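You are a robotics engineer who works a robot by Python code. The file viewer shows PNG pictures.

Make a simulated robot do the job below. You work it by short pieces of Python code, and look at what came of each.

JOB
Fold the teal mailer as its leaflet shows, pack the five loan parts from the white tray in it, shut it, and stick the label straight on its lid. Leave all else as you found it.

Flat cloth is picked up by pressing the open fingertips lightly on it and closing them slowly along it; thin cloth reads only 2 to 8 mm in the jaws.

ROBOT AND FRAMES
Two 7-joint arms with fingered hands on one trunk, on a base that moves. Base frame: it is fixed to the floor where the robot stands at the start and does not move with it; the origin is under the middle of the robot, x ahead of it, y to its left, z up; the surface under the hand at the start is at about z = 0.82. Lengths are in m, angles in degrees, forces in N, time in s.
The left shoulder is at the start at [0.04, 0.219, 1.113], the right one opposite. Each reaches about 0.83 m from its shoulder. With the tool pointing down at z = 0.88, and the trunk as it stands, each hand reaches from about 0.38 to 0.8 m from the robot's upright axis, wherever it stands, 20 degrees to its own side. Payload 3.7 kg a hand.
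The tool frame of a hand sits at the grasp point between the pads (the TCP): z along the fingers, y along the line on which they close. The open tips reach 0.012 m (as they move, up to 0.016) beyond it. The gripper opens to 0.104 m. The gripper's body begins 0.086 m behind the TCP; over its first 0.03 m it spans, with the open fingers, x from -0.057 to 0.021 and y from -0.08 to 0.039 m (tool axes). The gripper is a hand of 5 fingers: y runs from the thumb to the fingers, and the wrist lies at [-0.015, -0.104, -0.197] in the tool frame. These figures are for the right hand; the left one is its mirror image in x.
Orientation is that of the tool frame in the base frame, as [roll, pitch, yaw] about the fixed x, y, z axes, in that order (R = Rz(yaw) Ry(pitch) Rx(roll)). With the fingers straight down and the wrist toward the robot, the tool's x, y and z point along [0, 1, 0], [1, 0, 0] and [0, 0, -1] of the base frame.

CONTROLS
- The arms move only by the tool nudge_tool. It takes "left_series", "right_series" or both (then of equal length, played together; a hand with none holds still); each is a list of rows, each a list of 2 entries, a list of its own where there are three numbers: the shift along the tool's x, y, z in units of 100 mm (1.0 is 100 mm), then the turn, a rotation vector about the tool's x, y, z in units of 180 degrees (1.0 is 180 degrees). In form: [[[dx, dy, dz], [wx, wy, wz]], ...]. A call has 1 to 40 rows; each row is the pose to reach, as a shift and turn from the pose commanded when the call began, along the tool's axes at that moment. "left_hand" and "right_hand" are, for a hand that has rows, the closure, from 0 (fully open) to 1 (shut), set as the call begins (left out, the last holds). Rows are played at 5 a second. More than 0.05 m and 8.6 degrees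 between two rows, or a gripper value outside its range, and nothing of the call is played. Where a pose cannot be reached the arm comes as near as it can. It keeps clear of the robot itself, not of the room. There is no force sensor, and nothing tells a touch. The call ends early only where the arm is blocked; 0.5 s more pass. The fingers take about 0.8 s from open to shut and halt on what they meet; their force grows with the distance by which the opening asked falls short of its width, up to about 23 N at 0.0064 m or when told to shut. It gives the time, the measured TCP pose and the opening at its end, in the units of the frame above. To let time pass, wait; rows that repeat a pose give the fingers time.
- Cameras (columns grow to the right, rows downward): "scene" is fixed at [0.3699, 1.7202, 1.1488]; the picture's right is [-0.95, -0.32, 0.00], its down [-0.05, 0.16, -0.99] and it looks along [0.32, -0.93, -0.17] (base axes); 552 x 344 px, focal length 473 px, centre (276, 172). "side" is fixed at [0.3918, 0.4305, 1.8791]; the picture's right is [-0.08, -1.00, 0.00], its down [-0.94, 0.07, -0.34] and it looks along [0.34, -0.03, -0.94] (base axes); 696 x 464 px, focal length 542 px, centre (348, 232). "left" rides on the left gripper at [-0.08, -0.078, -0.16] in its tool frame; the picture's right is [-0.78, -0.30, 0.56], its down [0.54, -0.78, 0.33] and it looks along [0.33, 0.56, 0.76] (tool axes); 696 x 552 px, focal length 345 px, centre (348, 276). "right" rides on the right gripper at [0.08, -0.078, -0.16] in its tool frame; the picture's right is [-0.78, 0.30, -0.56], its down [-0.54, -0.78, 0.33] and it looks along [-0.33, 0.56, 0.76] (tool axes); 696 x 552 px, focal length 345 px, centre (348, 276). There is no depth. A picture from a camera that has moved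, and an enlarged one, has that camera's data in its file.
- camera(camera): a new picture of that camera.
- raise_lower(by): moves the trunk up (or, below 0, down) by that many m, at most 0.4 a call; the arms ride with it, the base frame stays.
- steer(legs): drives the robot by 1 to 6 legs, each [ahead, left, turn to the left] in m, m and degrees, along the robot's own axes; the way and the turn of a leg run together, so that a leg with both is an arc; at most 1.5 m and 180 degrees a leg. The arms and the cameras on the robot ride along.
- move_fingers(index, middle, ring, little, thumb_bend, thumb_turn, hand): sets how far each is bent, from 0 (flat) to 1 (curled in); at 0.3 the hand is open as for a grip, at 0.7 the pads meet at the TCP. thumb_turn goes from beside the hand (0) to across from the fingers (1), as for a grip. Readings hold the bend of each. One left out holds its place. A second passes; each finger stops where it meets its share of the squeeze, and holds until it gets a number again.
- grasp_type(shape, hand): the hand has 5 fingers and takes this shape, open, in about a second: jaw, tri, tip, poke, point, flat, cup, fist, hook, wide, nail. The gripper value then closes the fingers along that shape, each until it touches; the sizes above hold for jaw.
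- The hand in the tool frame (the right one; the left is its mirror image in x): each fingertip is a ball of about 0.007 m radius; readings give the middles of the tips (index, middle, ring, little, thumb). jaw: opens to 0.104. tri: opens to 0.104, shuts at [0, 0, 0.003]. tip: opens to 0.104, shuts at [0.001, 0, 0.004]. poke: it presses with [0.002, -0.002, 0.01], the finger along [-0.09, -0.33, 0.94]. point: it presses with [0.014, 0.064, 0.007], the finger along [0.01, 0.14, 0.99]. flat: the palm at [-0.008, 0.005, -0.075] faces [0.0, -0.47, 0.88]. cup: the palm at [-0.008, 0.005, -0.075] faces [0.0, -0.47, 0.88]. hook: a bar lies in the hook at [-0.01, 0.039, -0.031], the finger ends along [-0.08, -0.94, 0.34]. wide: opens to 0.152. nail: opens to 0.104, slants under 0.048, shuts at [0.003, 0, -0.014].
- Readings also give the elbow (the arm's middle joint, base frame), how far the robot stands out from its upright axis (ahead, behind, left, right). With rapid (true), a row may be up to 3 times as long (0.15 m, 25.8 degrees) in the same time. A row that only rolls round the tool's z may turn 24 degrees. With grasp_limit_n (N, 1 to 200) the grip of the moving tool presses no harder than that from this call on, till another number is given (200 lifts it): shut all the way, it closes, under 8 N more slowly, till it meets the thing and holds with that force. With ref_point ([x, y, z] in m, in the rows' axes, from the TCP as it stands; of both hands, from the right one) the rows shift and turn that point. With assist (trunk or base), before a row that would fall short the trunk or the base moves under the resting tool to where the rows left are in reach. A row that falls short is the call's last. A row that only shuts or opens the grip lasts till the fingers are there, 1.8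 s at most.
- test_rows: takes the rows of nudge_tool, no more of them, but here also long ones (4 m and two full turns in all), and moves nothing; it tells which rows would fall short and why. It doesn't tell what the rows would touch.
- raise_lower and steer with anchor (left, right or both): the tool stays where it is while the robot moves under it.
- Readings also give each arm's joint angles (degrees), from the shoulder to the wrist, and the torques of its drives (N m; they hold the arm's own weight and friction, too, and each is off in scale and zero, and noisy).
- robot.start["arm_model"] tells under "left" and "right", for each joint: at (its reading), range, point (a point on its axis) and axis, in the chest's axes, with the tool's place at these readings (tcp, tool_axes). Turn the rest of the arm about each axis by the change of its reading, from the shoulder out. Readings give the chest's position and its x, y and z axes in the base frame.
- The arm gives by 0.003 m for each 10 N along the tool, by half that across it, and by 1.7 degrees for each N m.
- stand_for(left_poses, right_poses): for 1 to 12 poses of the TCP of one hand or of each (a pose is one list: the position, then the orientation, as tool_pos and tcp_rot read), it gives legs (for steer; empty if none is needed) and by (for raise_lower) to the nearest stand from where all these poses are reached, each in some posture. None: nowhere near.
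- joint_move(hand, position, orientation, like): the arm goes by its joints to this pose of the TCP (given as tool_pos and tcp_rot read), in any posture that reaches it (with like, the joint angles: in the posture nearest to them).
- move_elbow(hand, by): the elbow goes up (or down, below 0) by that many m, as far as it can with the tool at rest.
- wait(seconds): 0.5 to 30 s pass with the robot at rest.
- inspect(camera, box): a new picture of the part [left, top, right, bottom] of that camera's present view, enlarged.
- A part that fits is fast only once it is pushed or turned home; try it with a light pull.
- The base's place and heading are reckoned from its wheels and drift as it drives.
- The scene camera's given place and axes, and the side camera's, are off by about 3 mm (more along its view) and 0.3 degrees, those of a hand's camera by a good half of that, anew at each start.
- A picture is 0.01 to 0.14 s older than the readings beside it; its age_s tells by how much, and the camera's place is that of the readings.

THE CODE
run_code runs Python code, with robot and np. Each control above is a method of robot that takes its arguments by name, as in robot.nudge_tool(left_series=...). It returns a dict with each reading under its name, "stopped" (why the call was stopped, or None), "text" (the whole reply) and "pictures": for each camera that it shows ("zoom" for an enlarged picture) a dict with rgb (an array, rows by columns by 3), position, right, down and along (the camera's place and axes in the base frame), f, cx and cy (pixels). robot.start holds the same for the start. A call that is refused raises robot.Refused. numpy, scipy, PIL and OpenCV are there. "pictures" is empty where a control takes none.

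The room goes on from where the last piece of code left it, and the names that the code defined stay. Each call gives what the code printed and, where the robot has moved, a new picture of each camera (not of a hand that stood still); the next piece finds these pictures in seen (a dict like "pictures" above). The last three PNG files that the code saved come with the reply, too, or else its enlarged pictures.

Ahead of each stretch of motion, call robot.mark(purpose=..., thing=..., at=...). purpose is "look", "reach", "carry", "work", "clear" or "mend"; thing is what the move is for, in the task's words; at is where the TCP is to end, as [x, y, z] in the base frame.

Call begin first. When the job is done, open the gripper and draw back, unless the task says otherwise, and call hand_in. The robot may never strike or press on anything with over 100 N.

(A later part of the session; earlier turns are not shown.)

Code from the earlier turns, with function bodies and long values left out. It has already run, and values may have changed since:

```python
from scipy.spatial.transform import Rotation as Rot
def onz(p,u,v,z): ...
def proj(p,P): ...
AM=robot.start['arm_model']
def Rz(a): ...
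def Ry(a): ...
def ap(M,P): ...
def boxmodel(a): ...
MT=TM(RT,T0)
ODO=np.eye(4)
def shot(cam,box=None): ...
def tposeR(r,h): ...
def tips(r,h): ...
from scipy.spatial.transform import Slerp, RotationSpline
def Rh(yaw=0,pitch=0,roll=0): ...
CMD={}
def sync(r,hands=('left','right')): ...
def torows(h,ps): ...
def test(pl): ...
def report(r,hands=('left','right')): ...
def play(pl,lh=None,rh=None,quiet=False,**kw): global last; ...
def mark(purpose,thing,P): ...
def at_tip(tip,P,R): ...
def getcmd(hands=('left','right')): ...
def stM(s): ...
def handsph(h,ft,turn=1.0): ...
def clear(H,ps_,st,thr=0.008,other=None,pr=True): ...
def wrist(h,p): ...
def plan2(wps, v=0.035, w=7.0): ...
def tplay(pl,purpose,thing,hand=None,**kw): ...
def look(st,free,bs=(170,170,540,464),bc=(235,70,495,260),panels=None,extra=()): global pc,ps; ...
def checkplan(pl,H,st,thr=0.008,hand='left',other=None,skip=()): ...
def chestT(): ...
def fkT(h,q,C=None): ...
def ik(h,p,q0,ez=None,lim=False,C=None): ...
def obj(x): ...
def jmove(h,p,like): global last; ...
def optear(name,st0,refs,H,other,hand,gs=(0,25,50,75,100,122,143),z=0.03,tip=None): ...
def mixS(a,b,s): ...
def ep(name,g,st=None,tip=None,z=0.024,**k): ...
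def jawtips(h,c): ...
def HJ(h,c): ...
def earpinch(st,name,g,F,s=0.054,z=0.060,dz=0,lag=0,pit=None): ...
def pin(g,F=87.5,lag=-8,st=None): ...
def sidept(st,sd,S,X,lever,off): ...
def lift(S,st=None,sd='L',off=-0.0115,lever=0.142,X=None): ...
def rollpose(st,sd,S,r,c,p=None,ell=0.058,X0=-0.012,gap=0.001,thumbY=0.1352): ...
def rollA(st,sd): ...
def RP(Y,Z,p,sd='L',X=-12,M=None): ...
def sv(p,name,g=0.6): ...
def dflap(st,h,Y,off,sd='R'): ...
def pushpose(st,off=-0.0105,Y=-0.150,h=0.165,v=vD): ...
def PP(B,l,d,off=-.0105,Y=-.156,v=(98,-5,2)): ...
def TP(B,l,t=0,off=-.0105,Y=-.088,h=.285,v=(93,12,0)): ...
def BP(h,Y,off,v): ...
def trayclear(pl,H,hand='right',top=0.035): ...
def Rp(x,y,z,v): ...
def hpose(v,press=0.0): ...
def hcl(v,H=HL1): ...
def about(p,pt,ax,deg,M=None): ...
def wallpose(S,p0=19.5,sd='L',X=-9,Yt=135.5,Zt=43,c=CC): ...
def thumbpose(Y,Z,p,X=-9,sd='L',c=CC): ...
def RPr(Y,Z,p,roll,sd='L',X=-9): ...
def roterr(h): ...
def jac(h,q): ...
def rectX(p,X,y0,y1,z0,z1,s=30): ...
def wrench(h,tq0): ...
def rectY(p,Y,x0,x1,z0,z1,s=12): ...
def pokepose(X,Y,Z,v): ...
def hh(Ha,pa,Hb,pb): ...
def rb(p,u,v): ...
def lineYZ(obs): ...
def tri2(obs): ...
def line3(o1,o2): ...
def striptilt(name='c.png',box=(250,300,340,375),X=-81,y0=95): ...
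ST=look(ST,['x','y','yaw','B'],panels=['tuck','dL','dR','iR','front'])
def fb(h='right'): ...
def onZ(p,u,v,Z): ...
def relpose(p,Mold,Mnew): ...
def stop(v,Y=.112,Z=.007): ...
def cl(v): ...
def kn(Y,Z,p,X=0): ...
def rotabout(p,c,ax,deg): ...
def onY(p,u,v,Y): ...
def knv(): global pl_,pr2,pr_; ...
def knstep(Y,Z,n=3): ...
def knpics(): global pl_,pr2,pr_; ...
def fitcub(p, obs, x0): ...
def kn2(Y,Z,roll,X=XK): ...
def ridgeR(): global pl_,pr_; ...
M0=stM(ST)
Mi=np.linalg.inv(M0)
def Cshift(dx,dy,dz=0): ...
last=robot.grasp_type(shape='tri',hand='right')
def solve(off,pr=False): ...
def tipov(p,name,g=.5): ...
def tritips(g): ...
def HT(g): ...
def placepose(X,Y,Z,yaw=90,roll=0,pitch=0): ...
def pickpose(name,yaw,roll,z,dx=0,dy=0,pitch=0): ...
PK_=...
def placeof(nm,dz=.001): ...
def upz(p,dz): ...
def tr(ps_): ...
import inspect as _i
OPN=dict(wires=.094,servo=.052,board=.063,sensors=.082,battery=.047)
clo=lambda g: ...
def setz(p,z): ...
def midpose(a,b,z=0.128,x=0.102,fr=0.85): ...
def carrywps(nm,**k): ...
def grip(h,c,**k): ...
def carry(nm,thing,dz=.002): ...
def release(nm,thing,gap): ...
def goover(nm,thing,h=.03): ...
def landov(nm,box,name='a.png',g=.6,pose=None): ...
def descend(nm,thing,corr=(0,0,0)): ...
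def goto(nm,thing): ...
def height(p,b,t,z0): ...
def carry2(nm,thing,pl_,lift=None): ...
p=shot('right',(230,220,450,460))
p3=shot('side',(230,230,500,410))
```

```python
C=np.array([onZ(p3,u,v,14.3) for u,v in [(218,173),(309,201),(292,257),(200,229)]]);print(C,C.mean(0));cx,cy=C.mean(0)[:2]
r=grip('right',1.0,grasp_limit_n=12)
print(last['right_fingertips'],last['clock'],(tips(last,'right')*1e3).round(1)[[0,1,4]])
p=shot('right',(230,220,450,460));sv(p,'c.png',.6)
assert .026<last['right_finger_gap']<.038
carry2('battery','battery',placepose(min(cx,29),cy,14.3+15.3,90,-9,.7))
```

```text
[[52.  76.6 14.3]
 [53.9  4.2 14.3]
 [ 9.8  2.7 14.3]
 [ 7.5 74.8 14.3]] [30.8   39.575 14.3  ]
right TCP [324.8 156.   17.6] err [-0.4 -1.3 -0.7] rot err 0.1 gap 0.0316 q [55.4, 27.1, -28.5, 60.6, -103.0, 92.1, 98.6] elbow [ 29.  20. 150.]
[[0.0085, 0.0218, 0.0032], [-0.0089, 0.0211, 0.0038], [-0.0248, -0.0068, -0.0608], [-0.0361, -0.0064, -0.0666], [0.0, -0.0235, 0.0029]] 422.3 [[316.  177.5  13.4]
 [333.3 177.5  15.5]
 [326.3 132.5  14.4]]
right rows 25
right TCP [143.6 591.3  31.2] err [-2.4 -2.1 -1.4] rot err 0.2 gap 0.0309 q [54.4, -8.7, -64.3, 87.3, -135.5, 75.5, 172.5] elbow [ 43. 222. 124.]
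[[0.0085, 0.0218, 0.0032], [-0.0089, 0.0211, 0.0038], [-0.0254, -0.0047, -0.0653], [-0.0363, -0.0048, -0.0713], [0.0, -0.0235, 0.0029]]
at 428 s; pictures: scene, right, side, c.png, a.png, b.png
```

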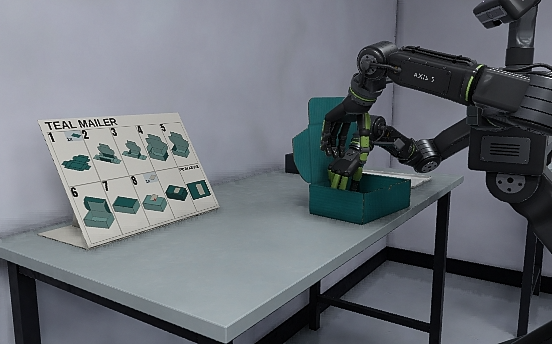

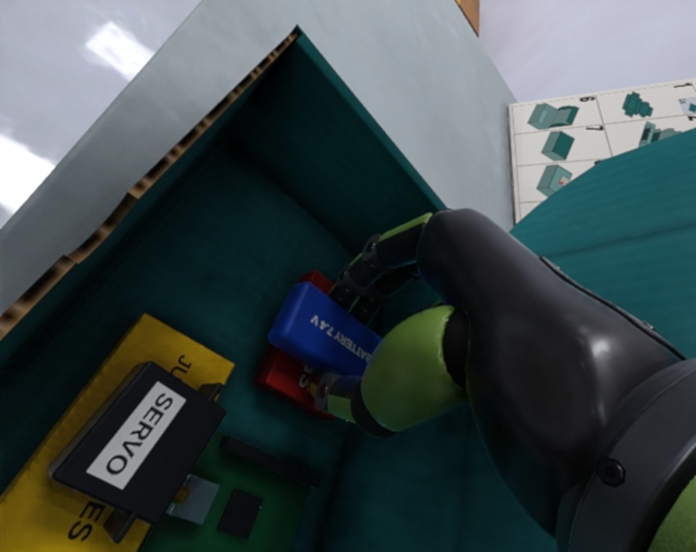

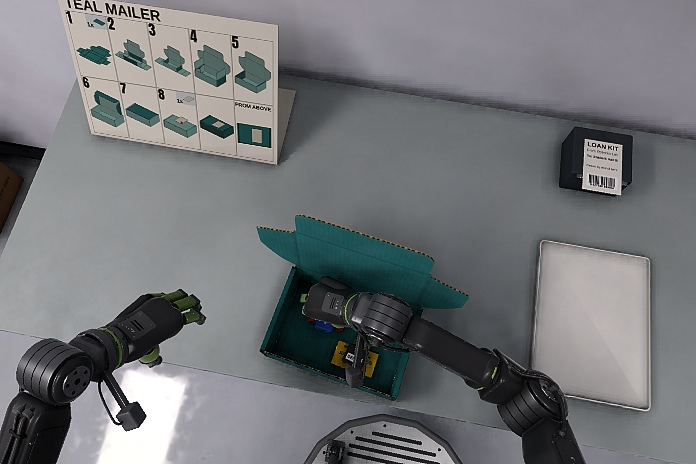

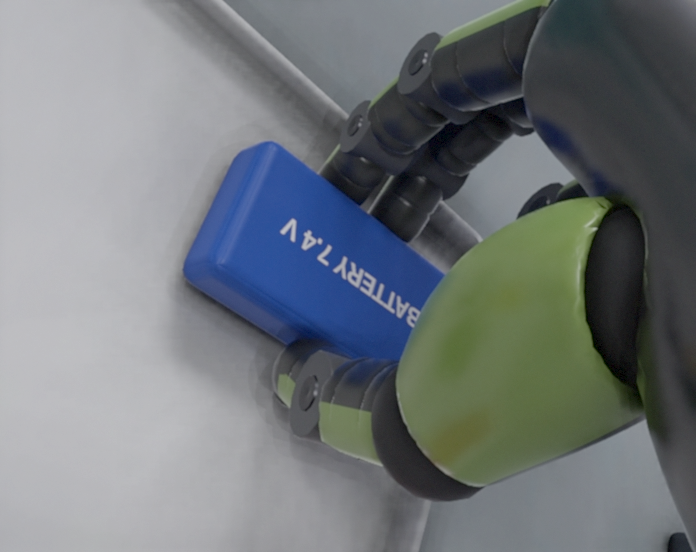

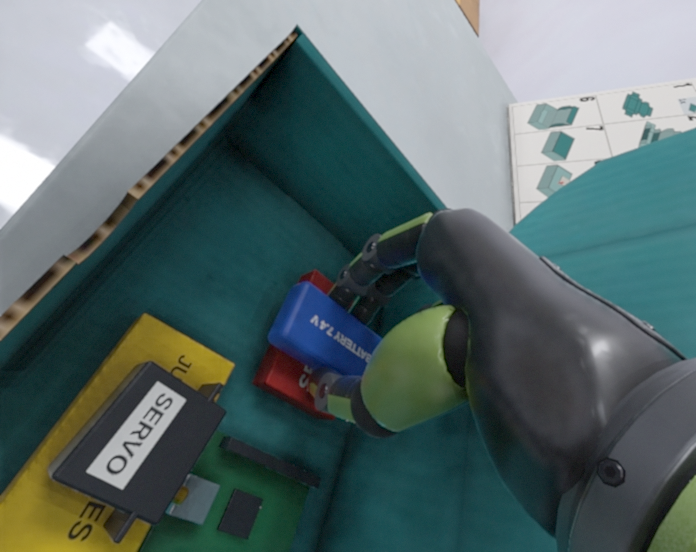

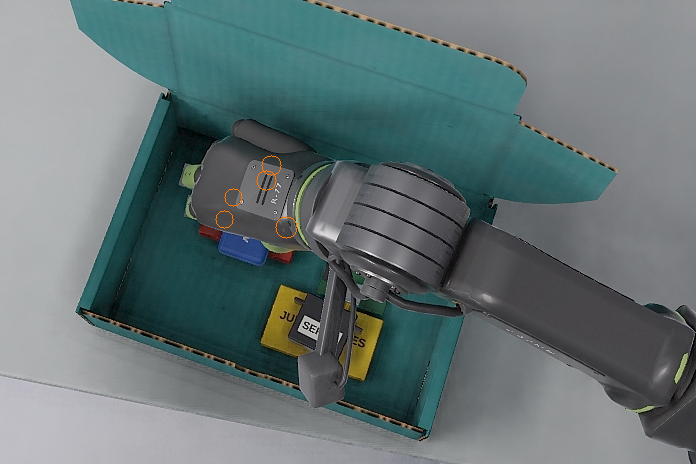

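```python
print(ST,last['trunk travel left (down, up)'],last['robot x, y, heading'],last['stands out'])
p=shot('side',(75,70,280,165));sv(p,'a.png',.9)
```

```text
{'x': np.float64(0.11174435819430902), 'y': np.float64(0.5582290729059891), 'yaw': np.float64(-8.051411866853318), 'tilt': 0, 'B': np.float64(85.93058900593421), 'lid': 0, 'F': 90, 'eFL': 90, 'eBL': 90, 'SL': 90, 'rL': 180, 'eFR': 90, 'eBR': 90, 'dR': 0, 'tuck': 0, 'SR': 90, 'rR': 180} [-0.353, 0.118] [0.1596, 0.3515, -15.9] [0.446, 0.373, 0.575, 0.277]
at 428 s; pictures: a.png
```

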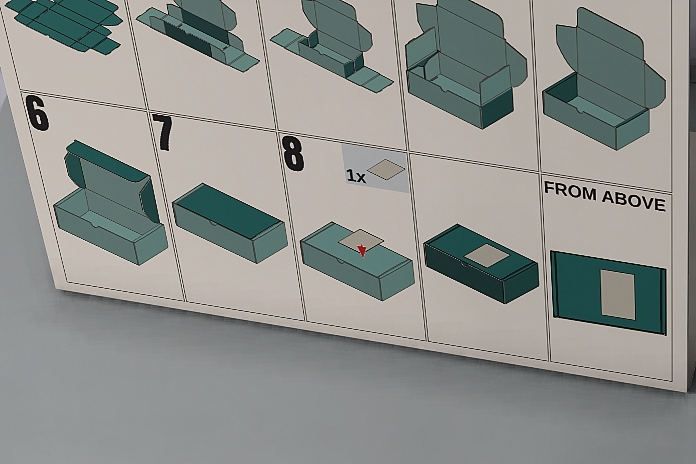

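```python
print(AM['right']['range'],AM['left']['range'])
print(chestT().round(3))
def triH(h,g,cl=False):
    y=g/2+.007
    t=np.array([[.008,y,.004],[-.009,y,.004],[-.025,-.005 if cl else -.007,-.065 if cl else -.055],[-.037,-.005 if cl else -.008,-.070 if cl else -.062],[0,-y-.001,.003]])
    return handsph(h,t*[1 if h=='right' else -1,1,1])
def stf(th,ph,tk=0,base=None):
    s=dict(base or ST);s.update(lid=th+90-s['B'],dL=ph,dR=ph,tuck=tk);return s
def flappt(h,s,hh_,r):
    n='dL' if h=='left' else 'dR';sg=1 if h=='left' else -1
    return ap(stM(s)@boxmodel(s)[n][0],np.array([160+hh_,sg*(115+r),-1.5])/1e3)
def sideR(h,head,pit,M=None):
    # hand horizontal, index on top, heading inward by head, pitched down by pit
    sg=1 if h=='right' else -1
    R0=np.array([[0,0,1],[0,-sg,0],[sg,0,0]],float)   # columns x,y,z
    return (M0 if M is None else M)[:3,:3]@Rz(sg*head)@Ry(pit)@R0
def flappose(h,s,head,pit,hh_=118,r=56): return at_tip(np.array([0,0,.0035]),flappt(h,s,hh_,r),sideR(h,head,pit))
print(np.linalg.det(sideR('left',0,0)),np.linalg.det(sideR('right',0,0)))
TH0=ST['B']-90
seqF=[(TH0,0,75,8),(TH0,25,62,8),(TH0,50,46,8),(TH0,75,31,8),(TH0+3,97,22,8),(25,97,22,8),(40,97,22,6),(50,96,22,4)]
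for th,ph,hd,pit in seqF:
    s=stf(th,ph);pR=flappose('right',s,hd,pit);pL=flappose('left',s,hd,pit)
    print(th,ph,(ap(Mi,pR[0])*1e3).round(),'wrist',(ap(Mi,wrist('right',pR))*1e3).round(),clear(triH('right',.003,True),pR,s,0.01,(triH('left',.003,True),pL)))
for tk in(60,75,90,100,110):
    s=stf(50,96,tk);print(tk,clear(triH('left',.003,True),pL,s,0.02))
```

```text
[[-66.0, 170.0], [-23.0, 147.0], [-147.0, 147.0], [2.0, 144.0], [-164.0, 164.0], [-115.0, 115.0], [-172.0, 172.0]] [[-66.0, 170.0], [-23.0, 147.0], [-147.0, 147.0], [2.0, 144.0], [-164.0, 164.0], [-115.0, 115.0], [-172.0, 172.0]]
[[ 1.     0.013  0.    -0.252]
 [-0.013  1.     0.003  0.382]
 [-0.    -0.003  1.     0.296]
 [ 0.     0.     0.     1.   ]]
0.9999999999999999 0.9999999999999999
-4.069410994065791 0 [  95. -174.  195.] wrist [ -57. -338.  208.] [('dR', 'idxT', -0.5)]
-4.069410994065791 25 [  70. -169.  197.] wrist [-115. -294.  209.] [('dR', 'idxT', -0.5)]
-4.069410994065791 50 [  50. -153.  198.] wrist [-162. -223.  211.] [('dR', 'idxT', -0.6)]
-4.069410994065791 75 [  39. -131.  199.] wrist [-184. -143.  211.] [('dR', 'idxT', -0.9)]
-1.069410994065791 97 [  30. -109.  196.] wrist [-192.  -87.  209.] [('dR', 'idxT', -1.8)]
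25 97 [ -16. -109.  161.] wrist [-239.  -87.  173.] [('dR', 'idxT', -2.2)]
40 97 [ -35. -109.  132.] wrist [-257.  -87.  138.] [('dR', 'idxT', -2.2)]
50 96 [ -42. -110.  110.] wrist [-265.  -88.  109.] [('front', 'lit2', 2.4), ('eFR', 'lit2', 2.2), ('dR', 'idxT', -2.0), ('SR', 'lit2', -1.3), ('stR', 'ring2', 2.4), ('iR', 'ring2', 5.3)]
60 [('front', 'lit2', 2.4), ('eFL', 'lit2', 2.2), ('dL', 'idxT', -2.0), ('SL', 'lit2', -1.3), ('stL', 'ring2', 2.4), ('iL', 'ring2', 5.3)]
75 [('front', 'lit2', 2.4), ('tuck', 'th0', 11.6), ('eFL', 'lit2', 2.2), ('dL', 'idxT', -2.0), ('SL', 'lit2', -1.3), ('stL', 'ring2', 2.4), ('iL', 'ring2', 5.3)]
90 [('front', 'lit2', 2.4), ('tuck', 'th1', 1.9), ('eFL', 'lit2', 2.2), ('dL', 'idxT', -2.0), ('SL', 'lit2', -1.3), ('stL', 'ring2', 2.4), ('iL', 'ring2', 5.3)]
100 [('front', 'lit2', 2.4), ('tuck', 'th1', -3.0), ('eFL', 'lit2', 2.2), ('dL', 'idxT', -2.0), ('SL', 'lit2', -1.3), ('stL', 'ring2', 2.4), ('iL', 'ring2', 5.3)]
110 [('front', 'lit2', 2.4), ('tuck', 'th2', -3.8), ('eFL', 'lit2', 2.2), ('dL', 'idxT', -2.0), ('SL', 'lit2', -1.3), ('stL', 'ring2', 2.4), ('iL', 'ring2', 5.3)]
at 428 s; pictures: none, as the robot has not moved
```

```python
def Cstand(X,Y=0,dyaw=0,dz=0):
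    C=chestT().copy();C[:3,:3]=Rz(ST['yaw']+dyaw);C[:2,3]=ap(M0,[X,Y,0])[:2];C[2,3]+=dz;return C
seqF=[(TH0,0,75,12),(TH0,25,62,12),(TH0,50,46,12),(TH0,75,31,12),(TH0+3,97,22,12),(25,97,22,12),(46,96,22,10)]
def tuckpt(s,r,Y,off):  # off: distance from mid-plane on the outer side
    return ap(stM(s)@boxmodel(s)['tuck'][0],np.array([321+r,Y,-1.5-off])/1e3)
def thumbpose(s,r,Y,yaw,pit,g=.075,off=9.5):
    return at_tip(np.array([0,-g/2-.008,.003]),tuckpt(s,r,Y,off),M0[:3,:3]@Rh(yaw,pit,0))
seqT=[(46,0,10),(46,40,15),(46,75,20),(52,108,25),(70,108,30)]
def run_ik(h,poses,q0,C,pr=True):
    q=np.array(q0,float);out=[]
    for p in poses:
        q,e,el=ik(h,p,q,lim=True,C=C);out.append((q.round(),round(e,1),(ap(Mi,el)*1e3).round()))
        if pr: print('  ',h,q.round().astype(int).tolist(),round(e,1),'elbow',(ap(Mi,el)*1e3).round())
    return out
C=Cstand(-.545)
PR=[flappose('right',stf(th,ph),hd,pit) for th,ph,hd,pit in seqF]+[thumbpose(stf(th,96,tk),55,-25,20,pit) for th,tk,pit in seqT]
PL=[flappose('left',stf(th,ph),hd,pit) for th,ph,hd,pit in seqF]
print('flipped');run_ik('right',PR,[30,30,-20,100,-140,50,150],C)
print('normal');run_ik('right',PR,[30,30,-20,100,40,-50,-30],C)
print('left');run_ik('left',PL,[30,30,-20,100,40,-50,-30],C)
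print(last['left_joint angles'],last['right_joint angles'])
```

```text
flipped
   right [84, 56, -95, 87, -3, 5, 172] 0.0 elbow [-313. -472.  271.]
   right [83, 60, -94, 105, -2, -21, 172] 0.0 elbow [-331. -485.  269.]
   right [79, 55, -90, 117, -2, -54, 172] 0.0 elbow [-313. -471.  254.]
   right [75, 43, -87, 120, -3, -84, 172] 0.0 elbow [-269. -423.  232.]
   right [74, 33, -86, 118, -5, -100, 172] 0.0 elbow [-239. -375.  216.]
   right [65, 33, -87, 125, -14, -106, 172] 0.0 elbow [-255. -379.  178.]
   right [54, 34, -85, 125, -27, -105, 172] 0.0 elbow [-284. -380.  130.]
   right [88, 22, -63, 103, 54, -89, 51] 0.0 elbow [-206. -326.  290.]
   right [83, 26, -65, 114, 47, -88, 58] 0.0 elbow [-214. -344.  265.]
   right [78, 29, -67, 119, 37, -83, 61] 0.0 elbow [-224. -356.  238.]
   right [71, 31, -71, 120, 25, -77, 64] 0.0 elbow [-236. -366.  208.]
   right [63, 33, -75, 123, 9, -72, 69] 0.0 elbow [-257. -376.  170.]
normal
   right [38, 13, 7, 87, 61, -63, 42] 0.0 elbow [-300. -296.   62.]
   right [30, 6, 8, 105, 39, -62, 57] 0.0 elbow [-332. -258.   29.]
   right [24, -8, 6, 117, 10, -62, 67] 0.0 elbow [-360. -179.   13.]
   right [19, -23, -1, 120, -22, -57, 76] 0.0 elbow [-391.  -96.   24.]
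   right [17, -23, -12, 118, -44, -58, 95] 0.0 elbow [-403.  -93.   21.]
   right [4, -21, -17, 125, -47, -54, 98] 0.0 elbow [-464. -100.    2.]
   right [-6, -19, -18, 125, -51, -45, 106] 0.0 elbow [-516. -110.   -5.]
   right [61, -7, -22, 103, 14, -114, 16] 0.0 elbow [-222. -174.  157.]
   right [52, -5, -25, 114, 11, -111, 17] 0.0 elbow [-245. -185.  115.]
   right [45, -2, -28, 119, 8, -102, 18] 0.0 elbow [-271. -201.   80.]
   right [36, 2, -30, 120, 5, -90, 18] 0.0 elbow [-303. -220.   48.]
   right [25, 6, -32, 123, 0, -76, 20] 0.0 elbow [-355. -242.   14.]
left
   left [38, 14, 7, 87, 61, -63, 42] 0.0 elbow [-301.  296.   64.]
   left [30, 7, 8, 104, 40, -62, 57] 0.0 elbow [-333.  258.   31.]
   left [24, -7, 6, 117, 10, -62, 67] 0.0 elbow [-361.  179.   14.]
   left [19, -23, 0, 120, -21, -57, 75] 0.0 elbow [-391.   94.   24.]
   left [17, -23, -12, 118, -43, -58, 94] 0.0 elbow [-403.   90.   21.]
   left [4, -21, -16, 125, -46, -54, 97] 0.0 elbow [-465.   96.    3.]
   left [-6, -20, -17, 125, -50, -44, 106] 0.0 elbow [-517.  106.   -4.]
[86.7, 117.6, -68.9, 122.8, 115.6, -70.0, -23.5] [54.4, -8.7, -64.3, 87.3, -135.5, 75.5, 172.5]
at 428 s; pictures: none, as the robot has not moved
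```

```python
g=CMD['right']
e=placepose(5,30,135,90,-9,.7)
pl=plan2([dict(right=upz(g,.025),v=.02),dict(right=setz(g,.10),v=.04),dict(right=e,v=.03)]);pl['right']=[g]+pl['right']
checkplan(pl,HT(.048),ST,0.005,'right',skip=('table','F','floor'))
tplay(pl,'clear','battery','right',rh=clo(.048))
p=shot('left');sv(p,'a.png',.8)
p=shot('right');sv(p,'b.png',.6)
```

```text
right rows 6
right TCP [121.6 584.2 137.6] err [ 0.7 -3.  -0.4] rot err 0.1 gap 0.048 q [56.0, -17.3, -50.1, 94.4, -138.6, 96.0, 172.7] elbow [ 40. 267. 141.]
at 430 s; pictures: scene, right, side, a.png, b.png
```

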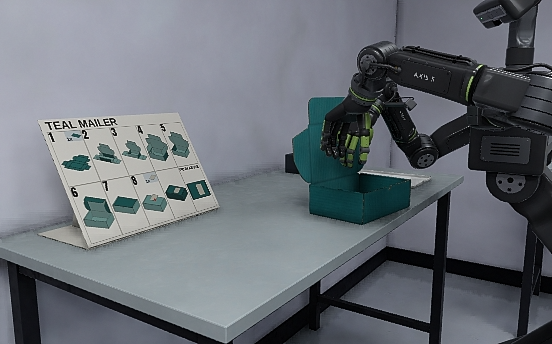

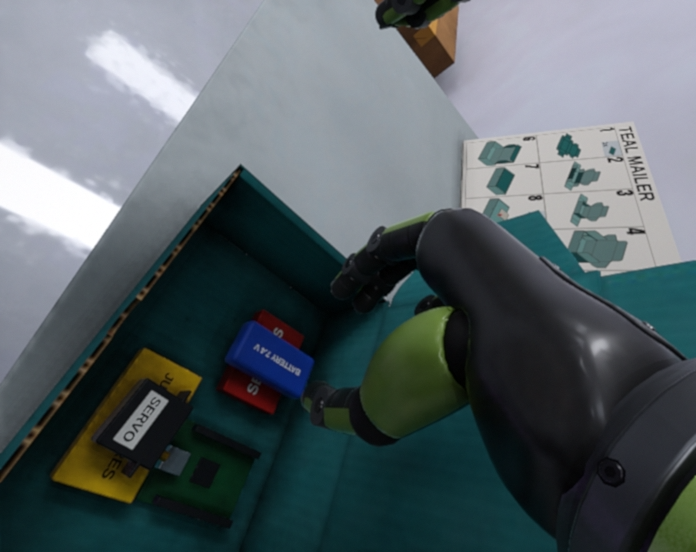

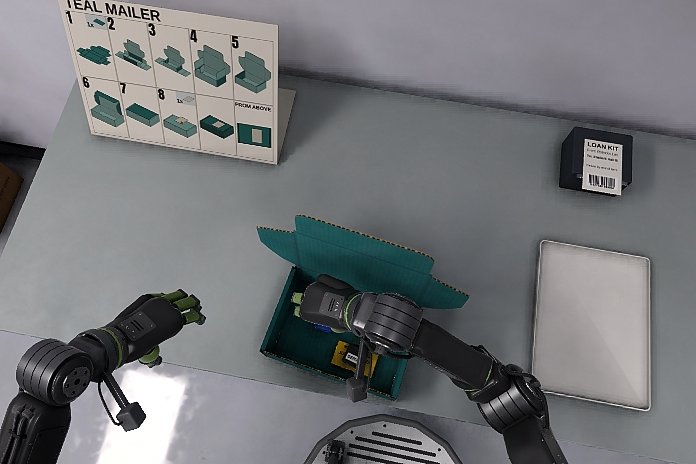

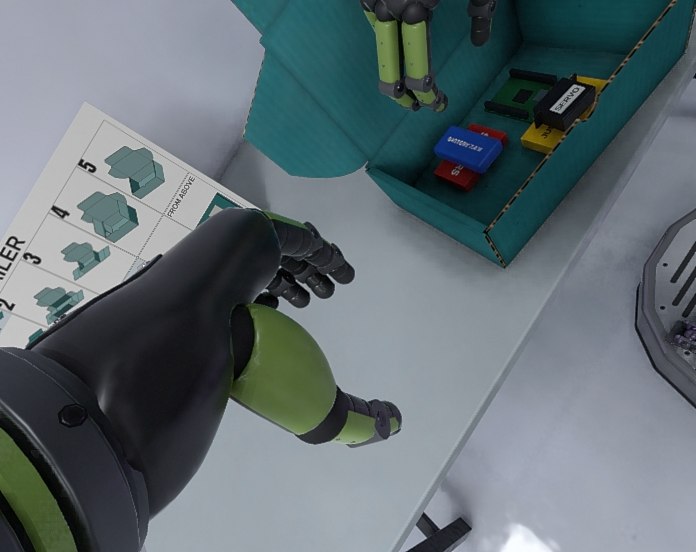

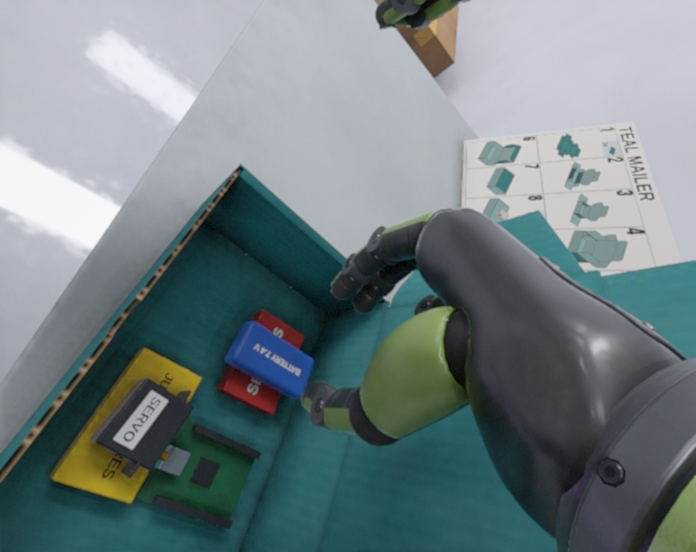

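```python
Cn=Cstand(-.545);print(Cn.round(3))
PRE={h:flappose(h,stf(TH0,0),75,12) for h in('left','right')}
mark('reach','dust flaps of the mailer',PRE['right'][0])
last=robot.steer(legs=[[-0.187,0.244,-7.3]]);print(last['stopped'],last['clock'],last['robot x, y, heading'])
sync(last);getcmd();report(last);print(chestT().round(3),(ap(Mi,chestT()[:3,3])*1e3).round())
p=shot('side');tipov(p,'a.png',.8)
```

```text
[[ 0.99   0.14   0.    -0.428]
 [-0.14   0.99  -0.     0.635]
 [-0.     0.     1.     0.296]
 [ 0.     0.     0.     1.   ]]
None 432.8 [0.0661, 0.6363, -22.8]
left aim-record [-1.3 -0.2  0.2] 0.10 deg res 0.0010
right aim-record [ 0.4  0.3 -0.5] 0.04 deg res 0.0008
left TCP [ -83.2 1020.6  188.3] err [ 1.3  0.2 -0.2] rot err 0.1 gap 0.0738 q [86.7, 117.6, -69.0, 122.8, 115.6, -70.0, -23.5] elbow [-435. 1146.  313.]
right TCP [-20.9 787.6 138.1] err [-0.4 -0.3  0.5] rot err 0.0 gap 0.048 q [56.0, -17.3, -50.1, 94.3, -138.6, 96.0, 172.7] elbow [-142.  478.  139.]
[[ 0.99   0.139  0.001 -0.417]
 [-0.139  0.99   0.003  0.634]
 [-0.    -0.003  1.     0.295]
 [ 0.     0.     0.     1.   ]] [-534.    1.  292.]
at 433 s; pictures: scene, right, left, side, a.png
```

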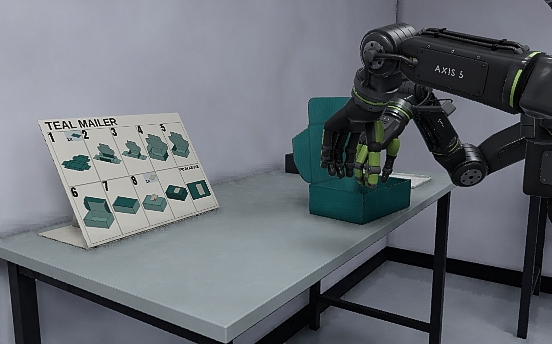

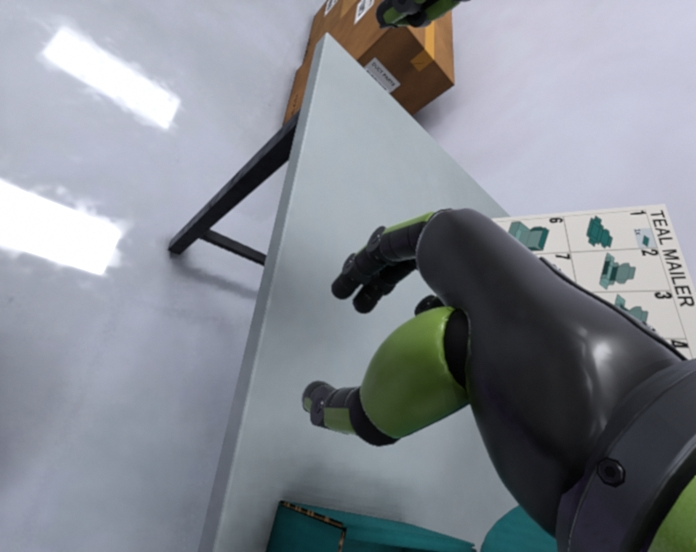

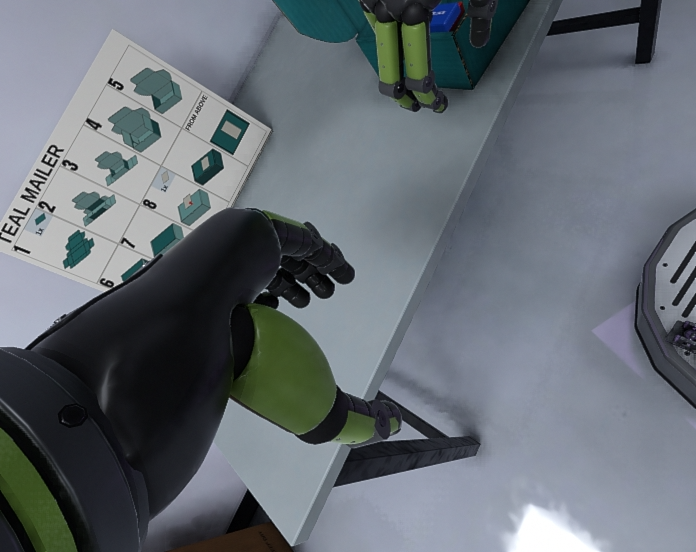

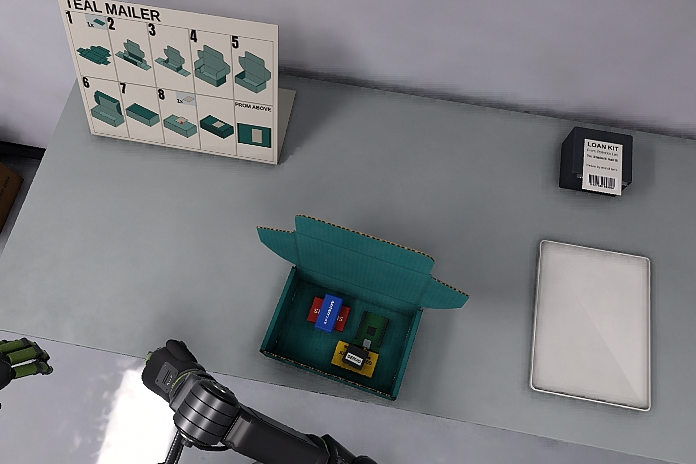

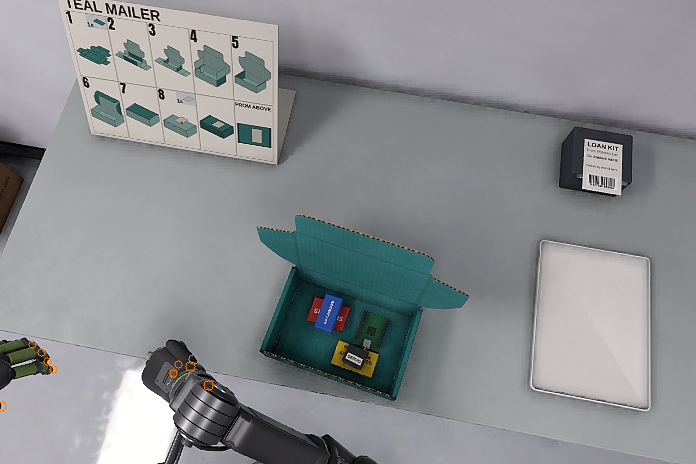

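```python
p=shot('side',(0,320,90,420));tipov(p,'c.png',.7)
st=look(dict(ST,dL=0),['x','y','yaw','lid','dL','dR','tuck'],panels=['tuck','dL','dR','front'])
```

```text
{'x': 0.1128, 'y': 0.5582, 'yaw': -8.1, 'lid': 0.1, 'dL': 1.6, 'dR': 2.4, 'tuck': 0.1} inliers 107
at 433 s; pictures: c.png, a.png, b.png
```

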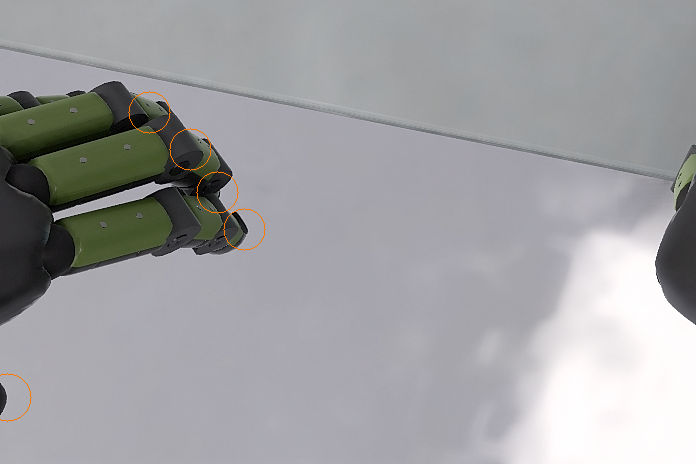

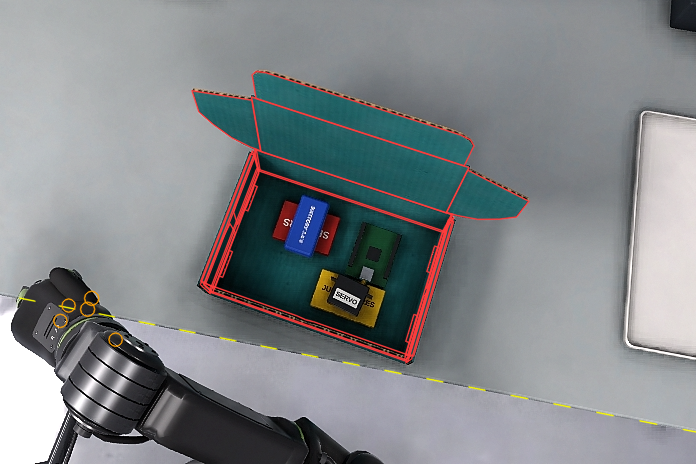

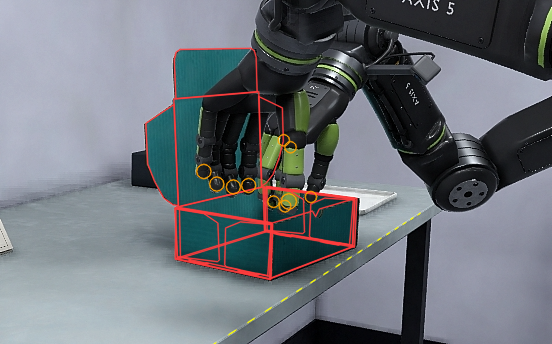

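```python
ST.update(x=st['x'],y=st['y'],yaw=st['yaw'],dL=1.5,dR=2,lid=0,tuck=0);M0=stM(ST);Mi=np.linalg.inv(M0)
SHL=fkT('left',last['left_joint angles'])[2][1];SHR=fkT('right',last['right_joint angles'])[2][1];print(SHL,SHR)
def back(p,d): return (p[0]-p[1][:,2]*d,p[1])
def jsim(h,q1,H,n=12,other=None):
    q0=np.array(last[h+'_joint angles'])
    for u in np.linspace(0,1,n):
        q=q0+(np.array(q1)-q0)*u;P,R,pts=fkT(h,q)
        print('%.2f'%u,(ap(Mi,P)*1e3).round(),'z',(Mi[:3,:3]@R[:,2]).round(2),'elb',(ap(Mi,pts[3])*1e3).round(),clear(H,(P,R),ST,0.03,other))
PRE={h:back(flappose(h,stf(TH0,2),75,12),.05) for h in('left','right')}
for q0 in([45,25,-20,90,60,-55,60],):
    q1,e,el=ik('right',PRE['right'],q0,lim=True);print(q1.round(),e,ap(Mi,el))
    jsim('right',q1,triH('right',.048))
```

```text
[-0.3485  0.8435  0.2957] [-0.4094  0.4094  0.2961]
[ 35.  32.  -3.  90.  77. -54.  48.] 6.634928594556437e-05 [-0.3254 -0.3893  0.0846]
0.00 [-165.  207.  136.] z [ 0.16 -0.01 -0.99] elb [-242. -111.  137.] []
0.09 [-183.  225.  159.] z [ 0.01  0.3  -0.96] elb [-240. -136.  125.] []
0.18 [-186.  227.  212.] z [-0.13  0.6  -0.79] elb [-240. -162.  114.] []
0.27 [-164.  205.  280.] z [-0.2   0.84 -0.5 ] elb [-243. -187.  104.] []
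0.36 [-114.  156.  345.] z [-0.13  0.98 -0.17] elb [-248. -214.   95.] []
0.45 [-44.  84. 387.] z [0.05 0.99 0.11] elb [-254. -240.   88.] []
0.55 [ 32.  -0. 395.] z [0.28 0.92 0.26] elb [-263. -266.   82.] []
0.64 [ 97. -83. 368.] z [0.5  0.83 0.25] elb [-273. -292.   78.] [('tuck', 'lit2', 25.5)]
0.73 [ 137. -150.  319.] z [0.62 0.78 0.13] elb [-284. -318.   77.] [('tuck', 'th2', 17.0)]
0.82 [ 147. -193.  265.] z [ 0.61  0.79 -0.03] elb [-297. -342.   77.] []
0.91 [ 127. -214.  223.] z [ 0.48  0.86 -0.16] elb [-311. -366.   80.] [('dR', 'thT', 10.4)]
1.00 [  80. -222.  206.] z [ 0.25  0.94 -0.21] elb [-325. -389.   85.] []
at 433 s; pictures: none, as the robot has not moved
```

```python
for X,Y,Z,hd in[(-10,-270,200,60),(10,-290,200,65)]:
    W_=(ap(M0,np.array([X,Y,Z])/1e3),sideR('right',hd,12))
    q1,e,el=ik('right',W_,[35,32,-3,90,77,-54,48],lim=True);print(q1.round(),e,ap(Mi,el))
    jsim('right',q1,triH('right',.048),other=(HJ('left',.3),CMD['left']))
```

```text
[ 12.  30.  16. 118.  59. -57.  66.] 0.00010821955391015612 [-0.4181 -0.3837  0.0316]
0.00 [-165.  207.  136.] z [ 0.16 -0.01 -0.99] elb [-242. -111.  137.] []
0.09 [-185.  225.  168.] z [ 0.    0.34 -0.94] elb [-246. -135.  116.] []
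0.18 [-189.  219.  228.] z [-0.12  0.67 -0.74] elb [-254. -160.   97.] []
0.27 [-170.  184.  299.] z [-0.16  0.9  -0.41] elb [-264. -185.   79.] []
0.36 [-129.  118.  361.] z [-0.08  1.   -0.06] elb [-278. -211.   63.] []
0.45 [-75.  30. 398.] z [0.1  0.97 0.24] elb [-293. -237.   49.] []
0.55 [-20. -65. 402.] z [0.32 0.86 0.4 ] elb [-312. -262.   38.] []
0.64 [  24. -154.  377.] z [0.54 0.74 0.41] elb [-331. -288.   30.] []
0.73 [  50. -222.  332.] z [0.68 0.67 0.3 ] elb [-352. -313.   25.] []
0.82 [  54. -262.  280.] z [0.73 0.67 0.13] elb [-374. -337.   24.] []
0.91 [  34. -276.  234.] z [ 0.66  0.75 -0.05] elb [-396. -361.   26.] []
1.00 [ -10. -270.  200.] z [ 0.49  0.85 -0.21] elb [-418. -384.   32.] []
[ 16.  36.  14. 108.  72. -54.  57.] 6.575399718225018e-05 [-0.4062 -0.4123  0.0559]
0.00 [-165.  207.  136.] z [ 0.16 -0.01 -0.99] elb [-242. -111.  137.] []
0.09 [-182.  222.  162.] z [-0.01  0.32 -0.95] elb [-244. -138.  117.] []
0.18 [-184.  215.  218.] z [-0.14  0.64 -0.75] elb [-250. -166.   99.] []
0.27 [-160.  180.  286.] z [-0.18  0.88 -0.43] elb [-260. -195.   82.] []
0.36 [-113.  115.  346.] z [-0.09  0.99 -0.08] elb [-272. -224.   68.] []
0.45 [-51.  26. 381.] z [0.1  0.97 0.2 ] elb [-287. -252.   56.] []
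0.55 [ 10. -72. 383.] z [0.34 0.87 0.35] elb [-304. -281.   47.] []
0.64 [  57. -163.  355.] z [0.56 0.76 0.34] elb [-323. -309.   41.] []
0.73 [  83. -234.  309.] z [0.69 0.69 0.22] elb [-344. -337.   39.] []
0.82 [  83. -278.  259.] z [0.71 0.7  0.06] elb [-364. -363.   41.] []
0.91 [  59. -294.  220.] z [ 0.61  0.78 -0.1 ] elb [-386. -388.   47.] []
1.00 [  10. -290.  200.] z [ 0.41  0.89 -0.21] elb [-406. -412.   56.] []
at 433 s; pictures: none, as the robot has not moved
```

```python
W_=(ap(M0,np.array([-5,-275,200])/1e3),sideR('right',62,12))
q1,e,el=ik('right',W_,[25,35,0,105,65,-55,60],lim=True);print(q1.round())
mark('reach','right dust flap',W_[0]);jmove('right',W_,q1)
p=shot('side',(230,190,560,410));tipov(p,'a.png',.7)
```

```text
[ 12.  35.  14. 115.  64. -53.  65.]
None 438.4
right aim-record [ 0.3 -0.2 -0. ] 0.02 deg res 0.0008
right TCP [ 69.3 286.9 203.2] err [-0.1  0.5  0.2] rot err 0.2 gap 0.048 q [11.2, 69.9, -10.9, 115.6, 60.9, -19.2, 94.5] elbow [-408.  110.  186.]
at 438 s; pictures: scene, right, side, a.png
```

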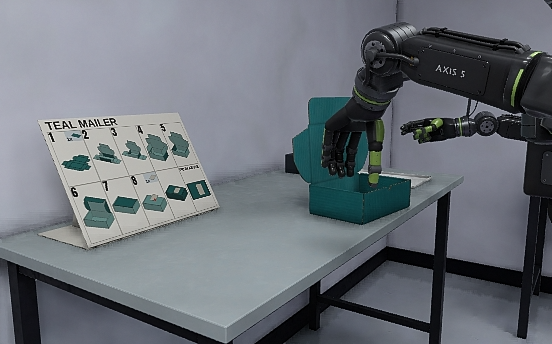

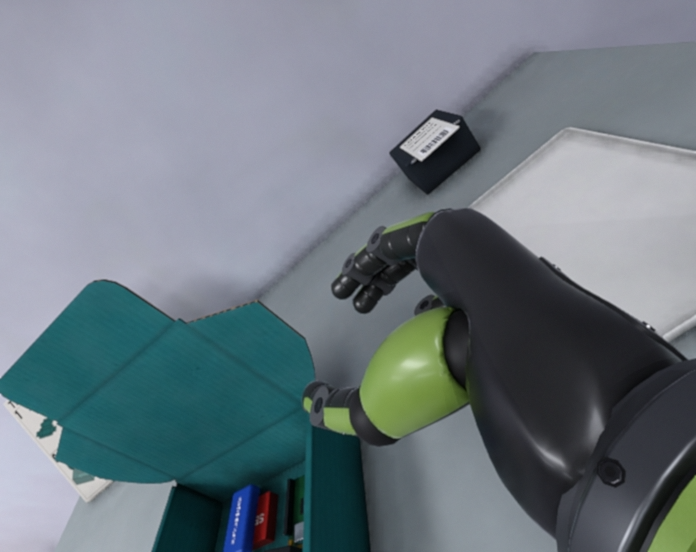

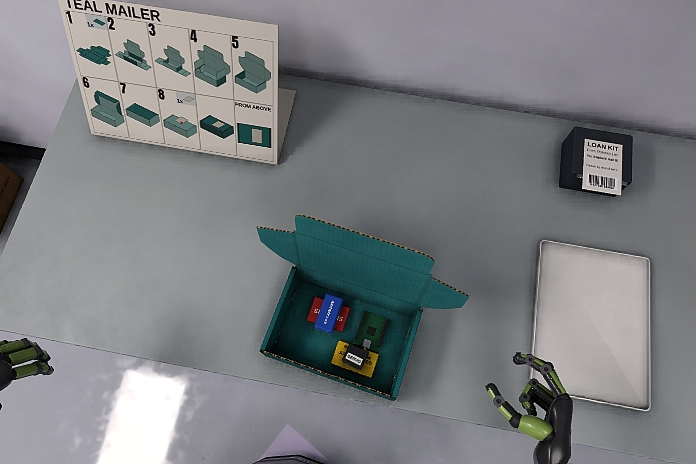

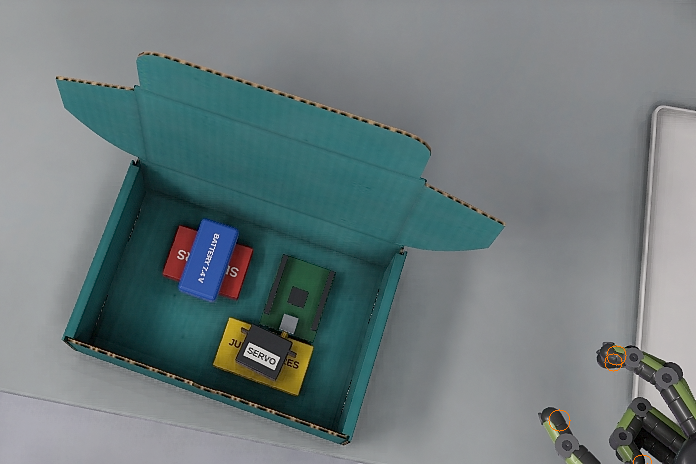

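```python
pa=shot('side',(475,335,565,415));tipov(pa,'a.png',.7)
pb=shot('scene',(385,100,465,160));tipov(pb,'b.png',.6)
pcl=shot('side',(0,330,75,405));tipov(pcl,'c.png',.7)
for h,pp in(('right',pa),('right',pb),('left',pcl)): print(proj(pp,tips(last,h)).round())
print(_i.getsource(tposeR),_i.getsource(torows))
```

```text
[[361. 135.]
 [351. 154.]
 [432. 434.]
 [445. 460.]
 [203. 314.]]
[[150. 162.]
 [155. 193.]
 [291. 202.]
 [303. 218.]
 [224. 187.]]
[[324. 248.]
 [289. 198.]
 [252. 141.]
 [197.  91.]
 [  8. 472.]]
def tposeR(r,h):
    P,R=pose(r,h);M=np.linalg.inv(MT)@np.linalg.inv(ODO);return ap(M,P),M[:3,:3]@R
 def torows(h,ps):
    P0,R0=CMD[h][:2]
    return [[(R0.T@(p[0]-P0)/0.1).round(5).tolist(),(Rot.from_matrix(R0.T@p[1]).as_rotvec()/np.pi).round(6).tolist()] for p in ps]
at 438 s; pictures: a.png, b.png, c.png
```

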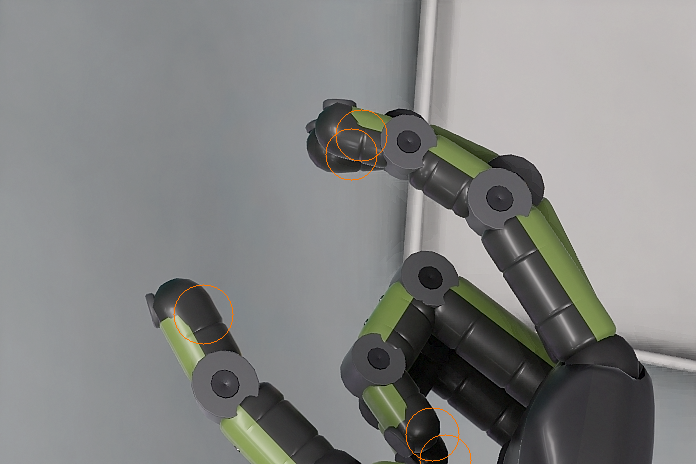

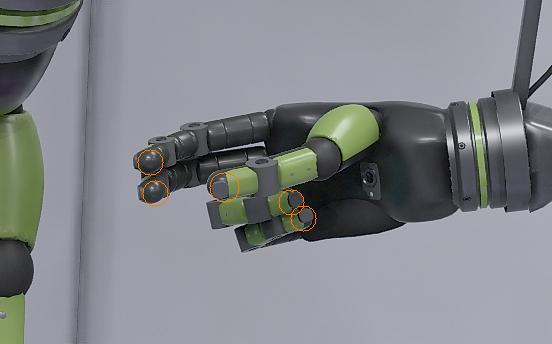

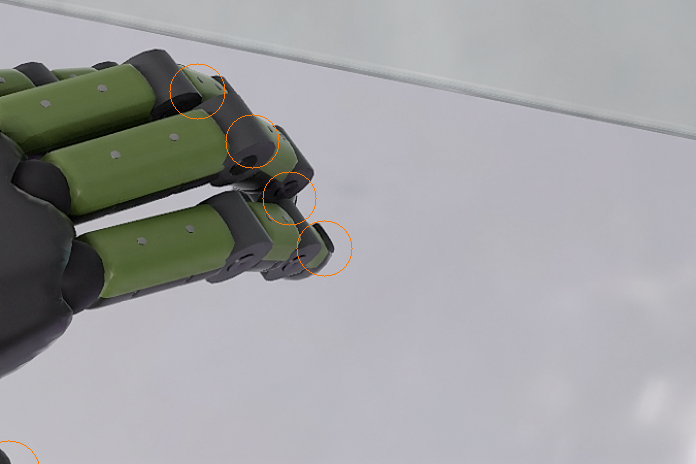

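```python
tR=tips(last,'right');tL=tips(last,'left')
D=[onz(pa,*u,tR[i][2])-tR[i] for i,u in((0,(340,130)),(1,(331,149)),(4,(183,307)))]+[onz(pcl,299,250,tL[0][2])-tL[0]]
print((np.array(D)*1e3).round(1))
def setodo(d):
    global ODO
    Tm=np.eye(4);Tm[:3,3]=-np.array(d);ODO=ODO@MT@Tm@np.linalg.inv(MT)
    for h in CMD: CMD[h]=(CMD[h][0]+np.array(d),CMD[h][1])
setodo([.0012,.0060,0]); report(last)
PRE={h:back(flappose(h,stf(TH0,2),75,12),.04) for h in('left','right')}
a=CMD['left'];b=PRE['left']
midL=(ap(M0,np.array([-60,320,205])/1e3),Slerp([0,1],Rot.from_matrix([a[1],b[1]]))(0.65).as_matrix())
pl=plan2([dict(left=midL,right=CMD['right'],v=.04,w=8),dict(left=b,right=PRE['right'],v=.03,w=8)])
checkplan(pl,triH('left',.04),ST,.012,'left');checkplan(pl,triH('right',.04),ST,.012,'right');test(pl)
```

```text
[[ 0.2  5.4  0. ]
 [ 0.2  5.4  0. ]
 [ 0.8  5.3  0. ]
 [-1.8  6.1  0. ]]
left TCP [ -82.9 1025.8  189.5] err [ 0.4 -0.5  1. ] rot err 0.1 gap 0.0738 q [86.8, 117.6, -69.0, 122.3, 115.8, -70.2, -23.9] elbow [-438. 1149.  310.]
right TCP [ 70.5 292.9 203.2] err [-0.1  0.5  0.2] rot err 0.2 gap 0.048 q [11.2, 69.9, -10.9, 115.6, 60.9, -19.2, 94.5] elbow [-408.  110.  186.]
left rows 15
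right rows 15
every row is in reach
left fingertips at the last pose, as now bent (base frame): [[0.76, 0.573, 1.032], [0.76, 0.577, 1.015], [0.762, 0.584, 1.0], [0.765, 0.599, 0.988], [0.674, 0.588, 1.026]]
right fingertips at the last pose, as now bent (base frame): [[0.579, 0.18, 1.035], [0.577, 0.177, 1.018], [0.508, 0.152, 1.014], [0.503, 0.146, 1.004], [0.528, 0.217, 1.026]]
at 438 s; pictures: scene, side
```

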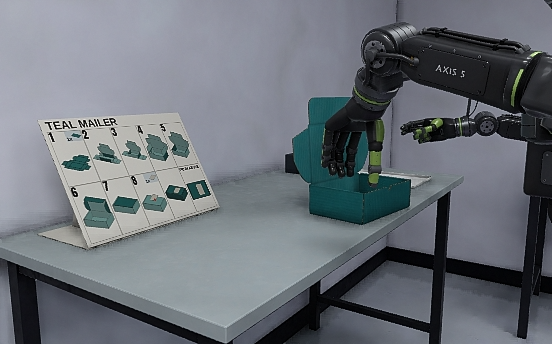

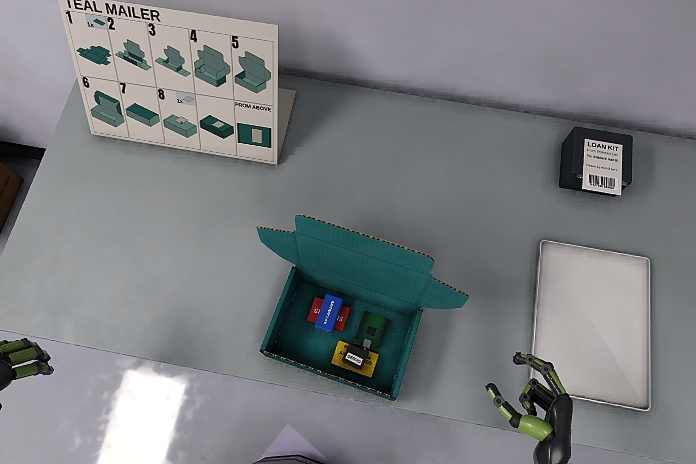

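```python
setodo([-.0012,-.0004,0])
def foldseq(base=None,phs=(15,30,45,60,75,88,97),ths=(12,25,36,46),hmin=22):
    out=[]
    for ph in phs:
        hd=np.interp(ph,[0,25,50,75,97],[75,62,46,31,hmin]);s=stf(TH0+3*(ph/97)**2,ph,0,base);out.append({h:flappose(h,s,hd,12) for h in('left','right')})
    for th in ths:
        s=stf(th,97 if th<40 else 96,0,base);out.append({h:flappose(h,s,hmin,12 if th<40 else 10) for h in('left','right')})
    return out
GP={h:flappose(h,stf(TH0,2),75,12) for h in('left','right')}
PRE={h:back(GP[h],.04) for h in GP}
pl=plan2([dict(left=midL,right=CMD['right'],v=.04,w=8),dict(left=PRE['left'],right=PRE['right'],v=.03,w=8)])
seq=[{h:pl[h][i] for h in pl} for i in range(len(pl['left']))]+[GP]+foldseq()
t=robot.test_rows(**{h+'_series':torows(h,[q[h] for q in seq]) for h in GP});print(len(seq),t['text'])
```

```text
27 every row is in reach
left fingertips at the last pose, as now bent (base frame): [[0.601, 0.566, 0.948], [0.599, 0.568, 0.931], [0.595, 0.573, 0.915], [0.584, 0.585, 0.902], [0.538, 0.506, 0.942]]
right fingertips at the last pose, as now bent (base frame): [[0.484, 0.305, 0.95], [0.481, 0.305, 0.934], [0.42, 0.344, 0.927], [0.412, 0.345, 0.918], [0.483, 0.368, 0.942]]
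at 438 s; pictures: scene, side
```

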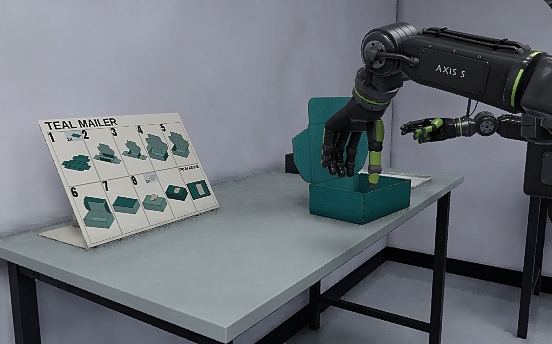

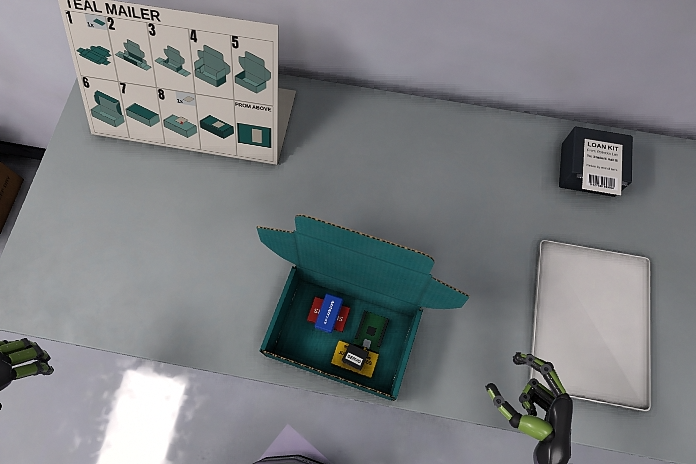

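```python
mark('reach','dust flaps',PRE['left'][0])
last=robot.grasp_type(shape='tri',hand='left')
play(pl,lh=clo(.034),rh=clo(.034))
st=look(ST,['x','y','yaw'],bs=(190,170,540,403),panels=['tuck','dL','dR','front'])
pa=shot('side',(200,190,300,290));tipov(pa,'a.png',.7)
pb=shot('side',(430,260,530,360));tipov(pb,'c.png',.7)
```

```text
left TCP [225.9 755.3 206.6] err [ 1.7 -1.2 -0.1] rot err 0.2 gap 0.0334 q [74.0, 62.2, -79.3, 90.7, 139.3, -11.2, 24.7] elbow [-153. 1087.  255.]
right TCP [166.4 336.6 206.3] err [ 1.8 -0.1 -0.4] rot err 0.2 gap 0.0343 q [43.1, 50.5, -30.4, 90.3, 93.8, -32.3, 51.1] elbow [-286.  149.  156.]
{'x': 0.1125, 'y': 0.5585, 'yaw': -8.2} inliers 101
at 444 s; pictures: scene, right, left, side, b.png, a.png, c.png
```

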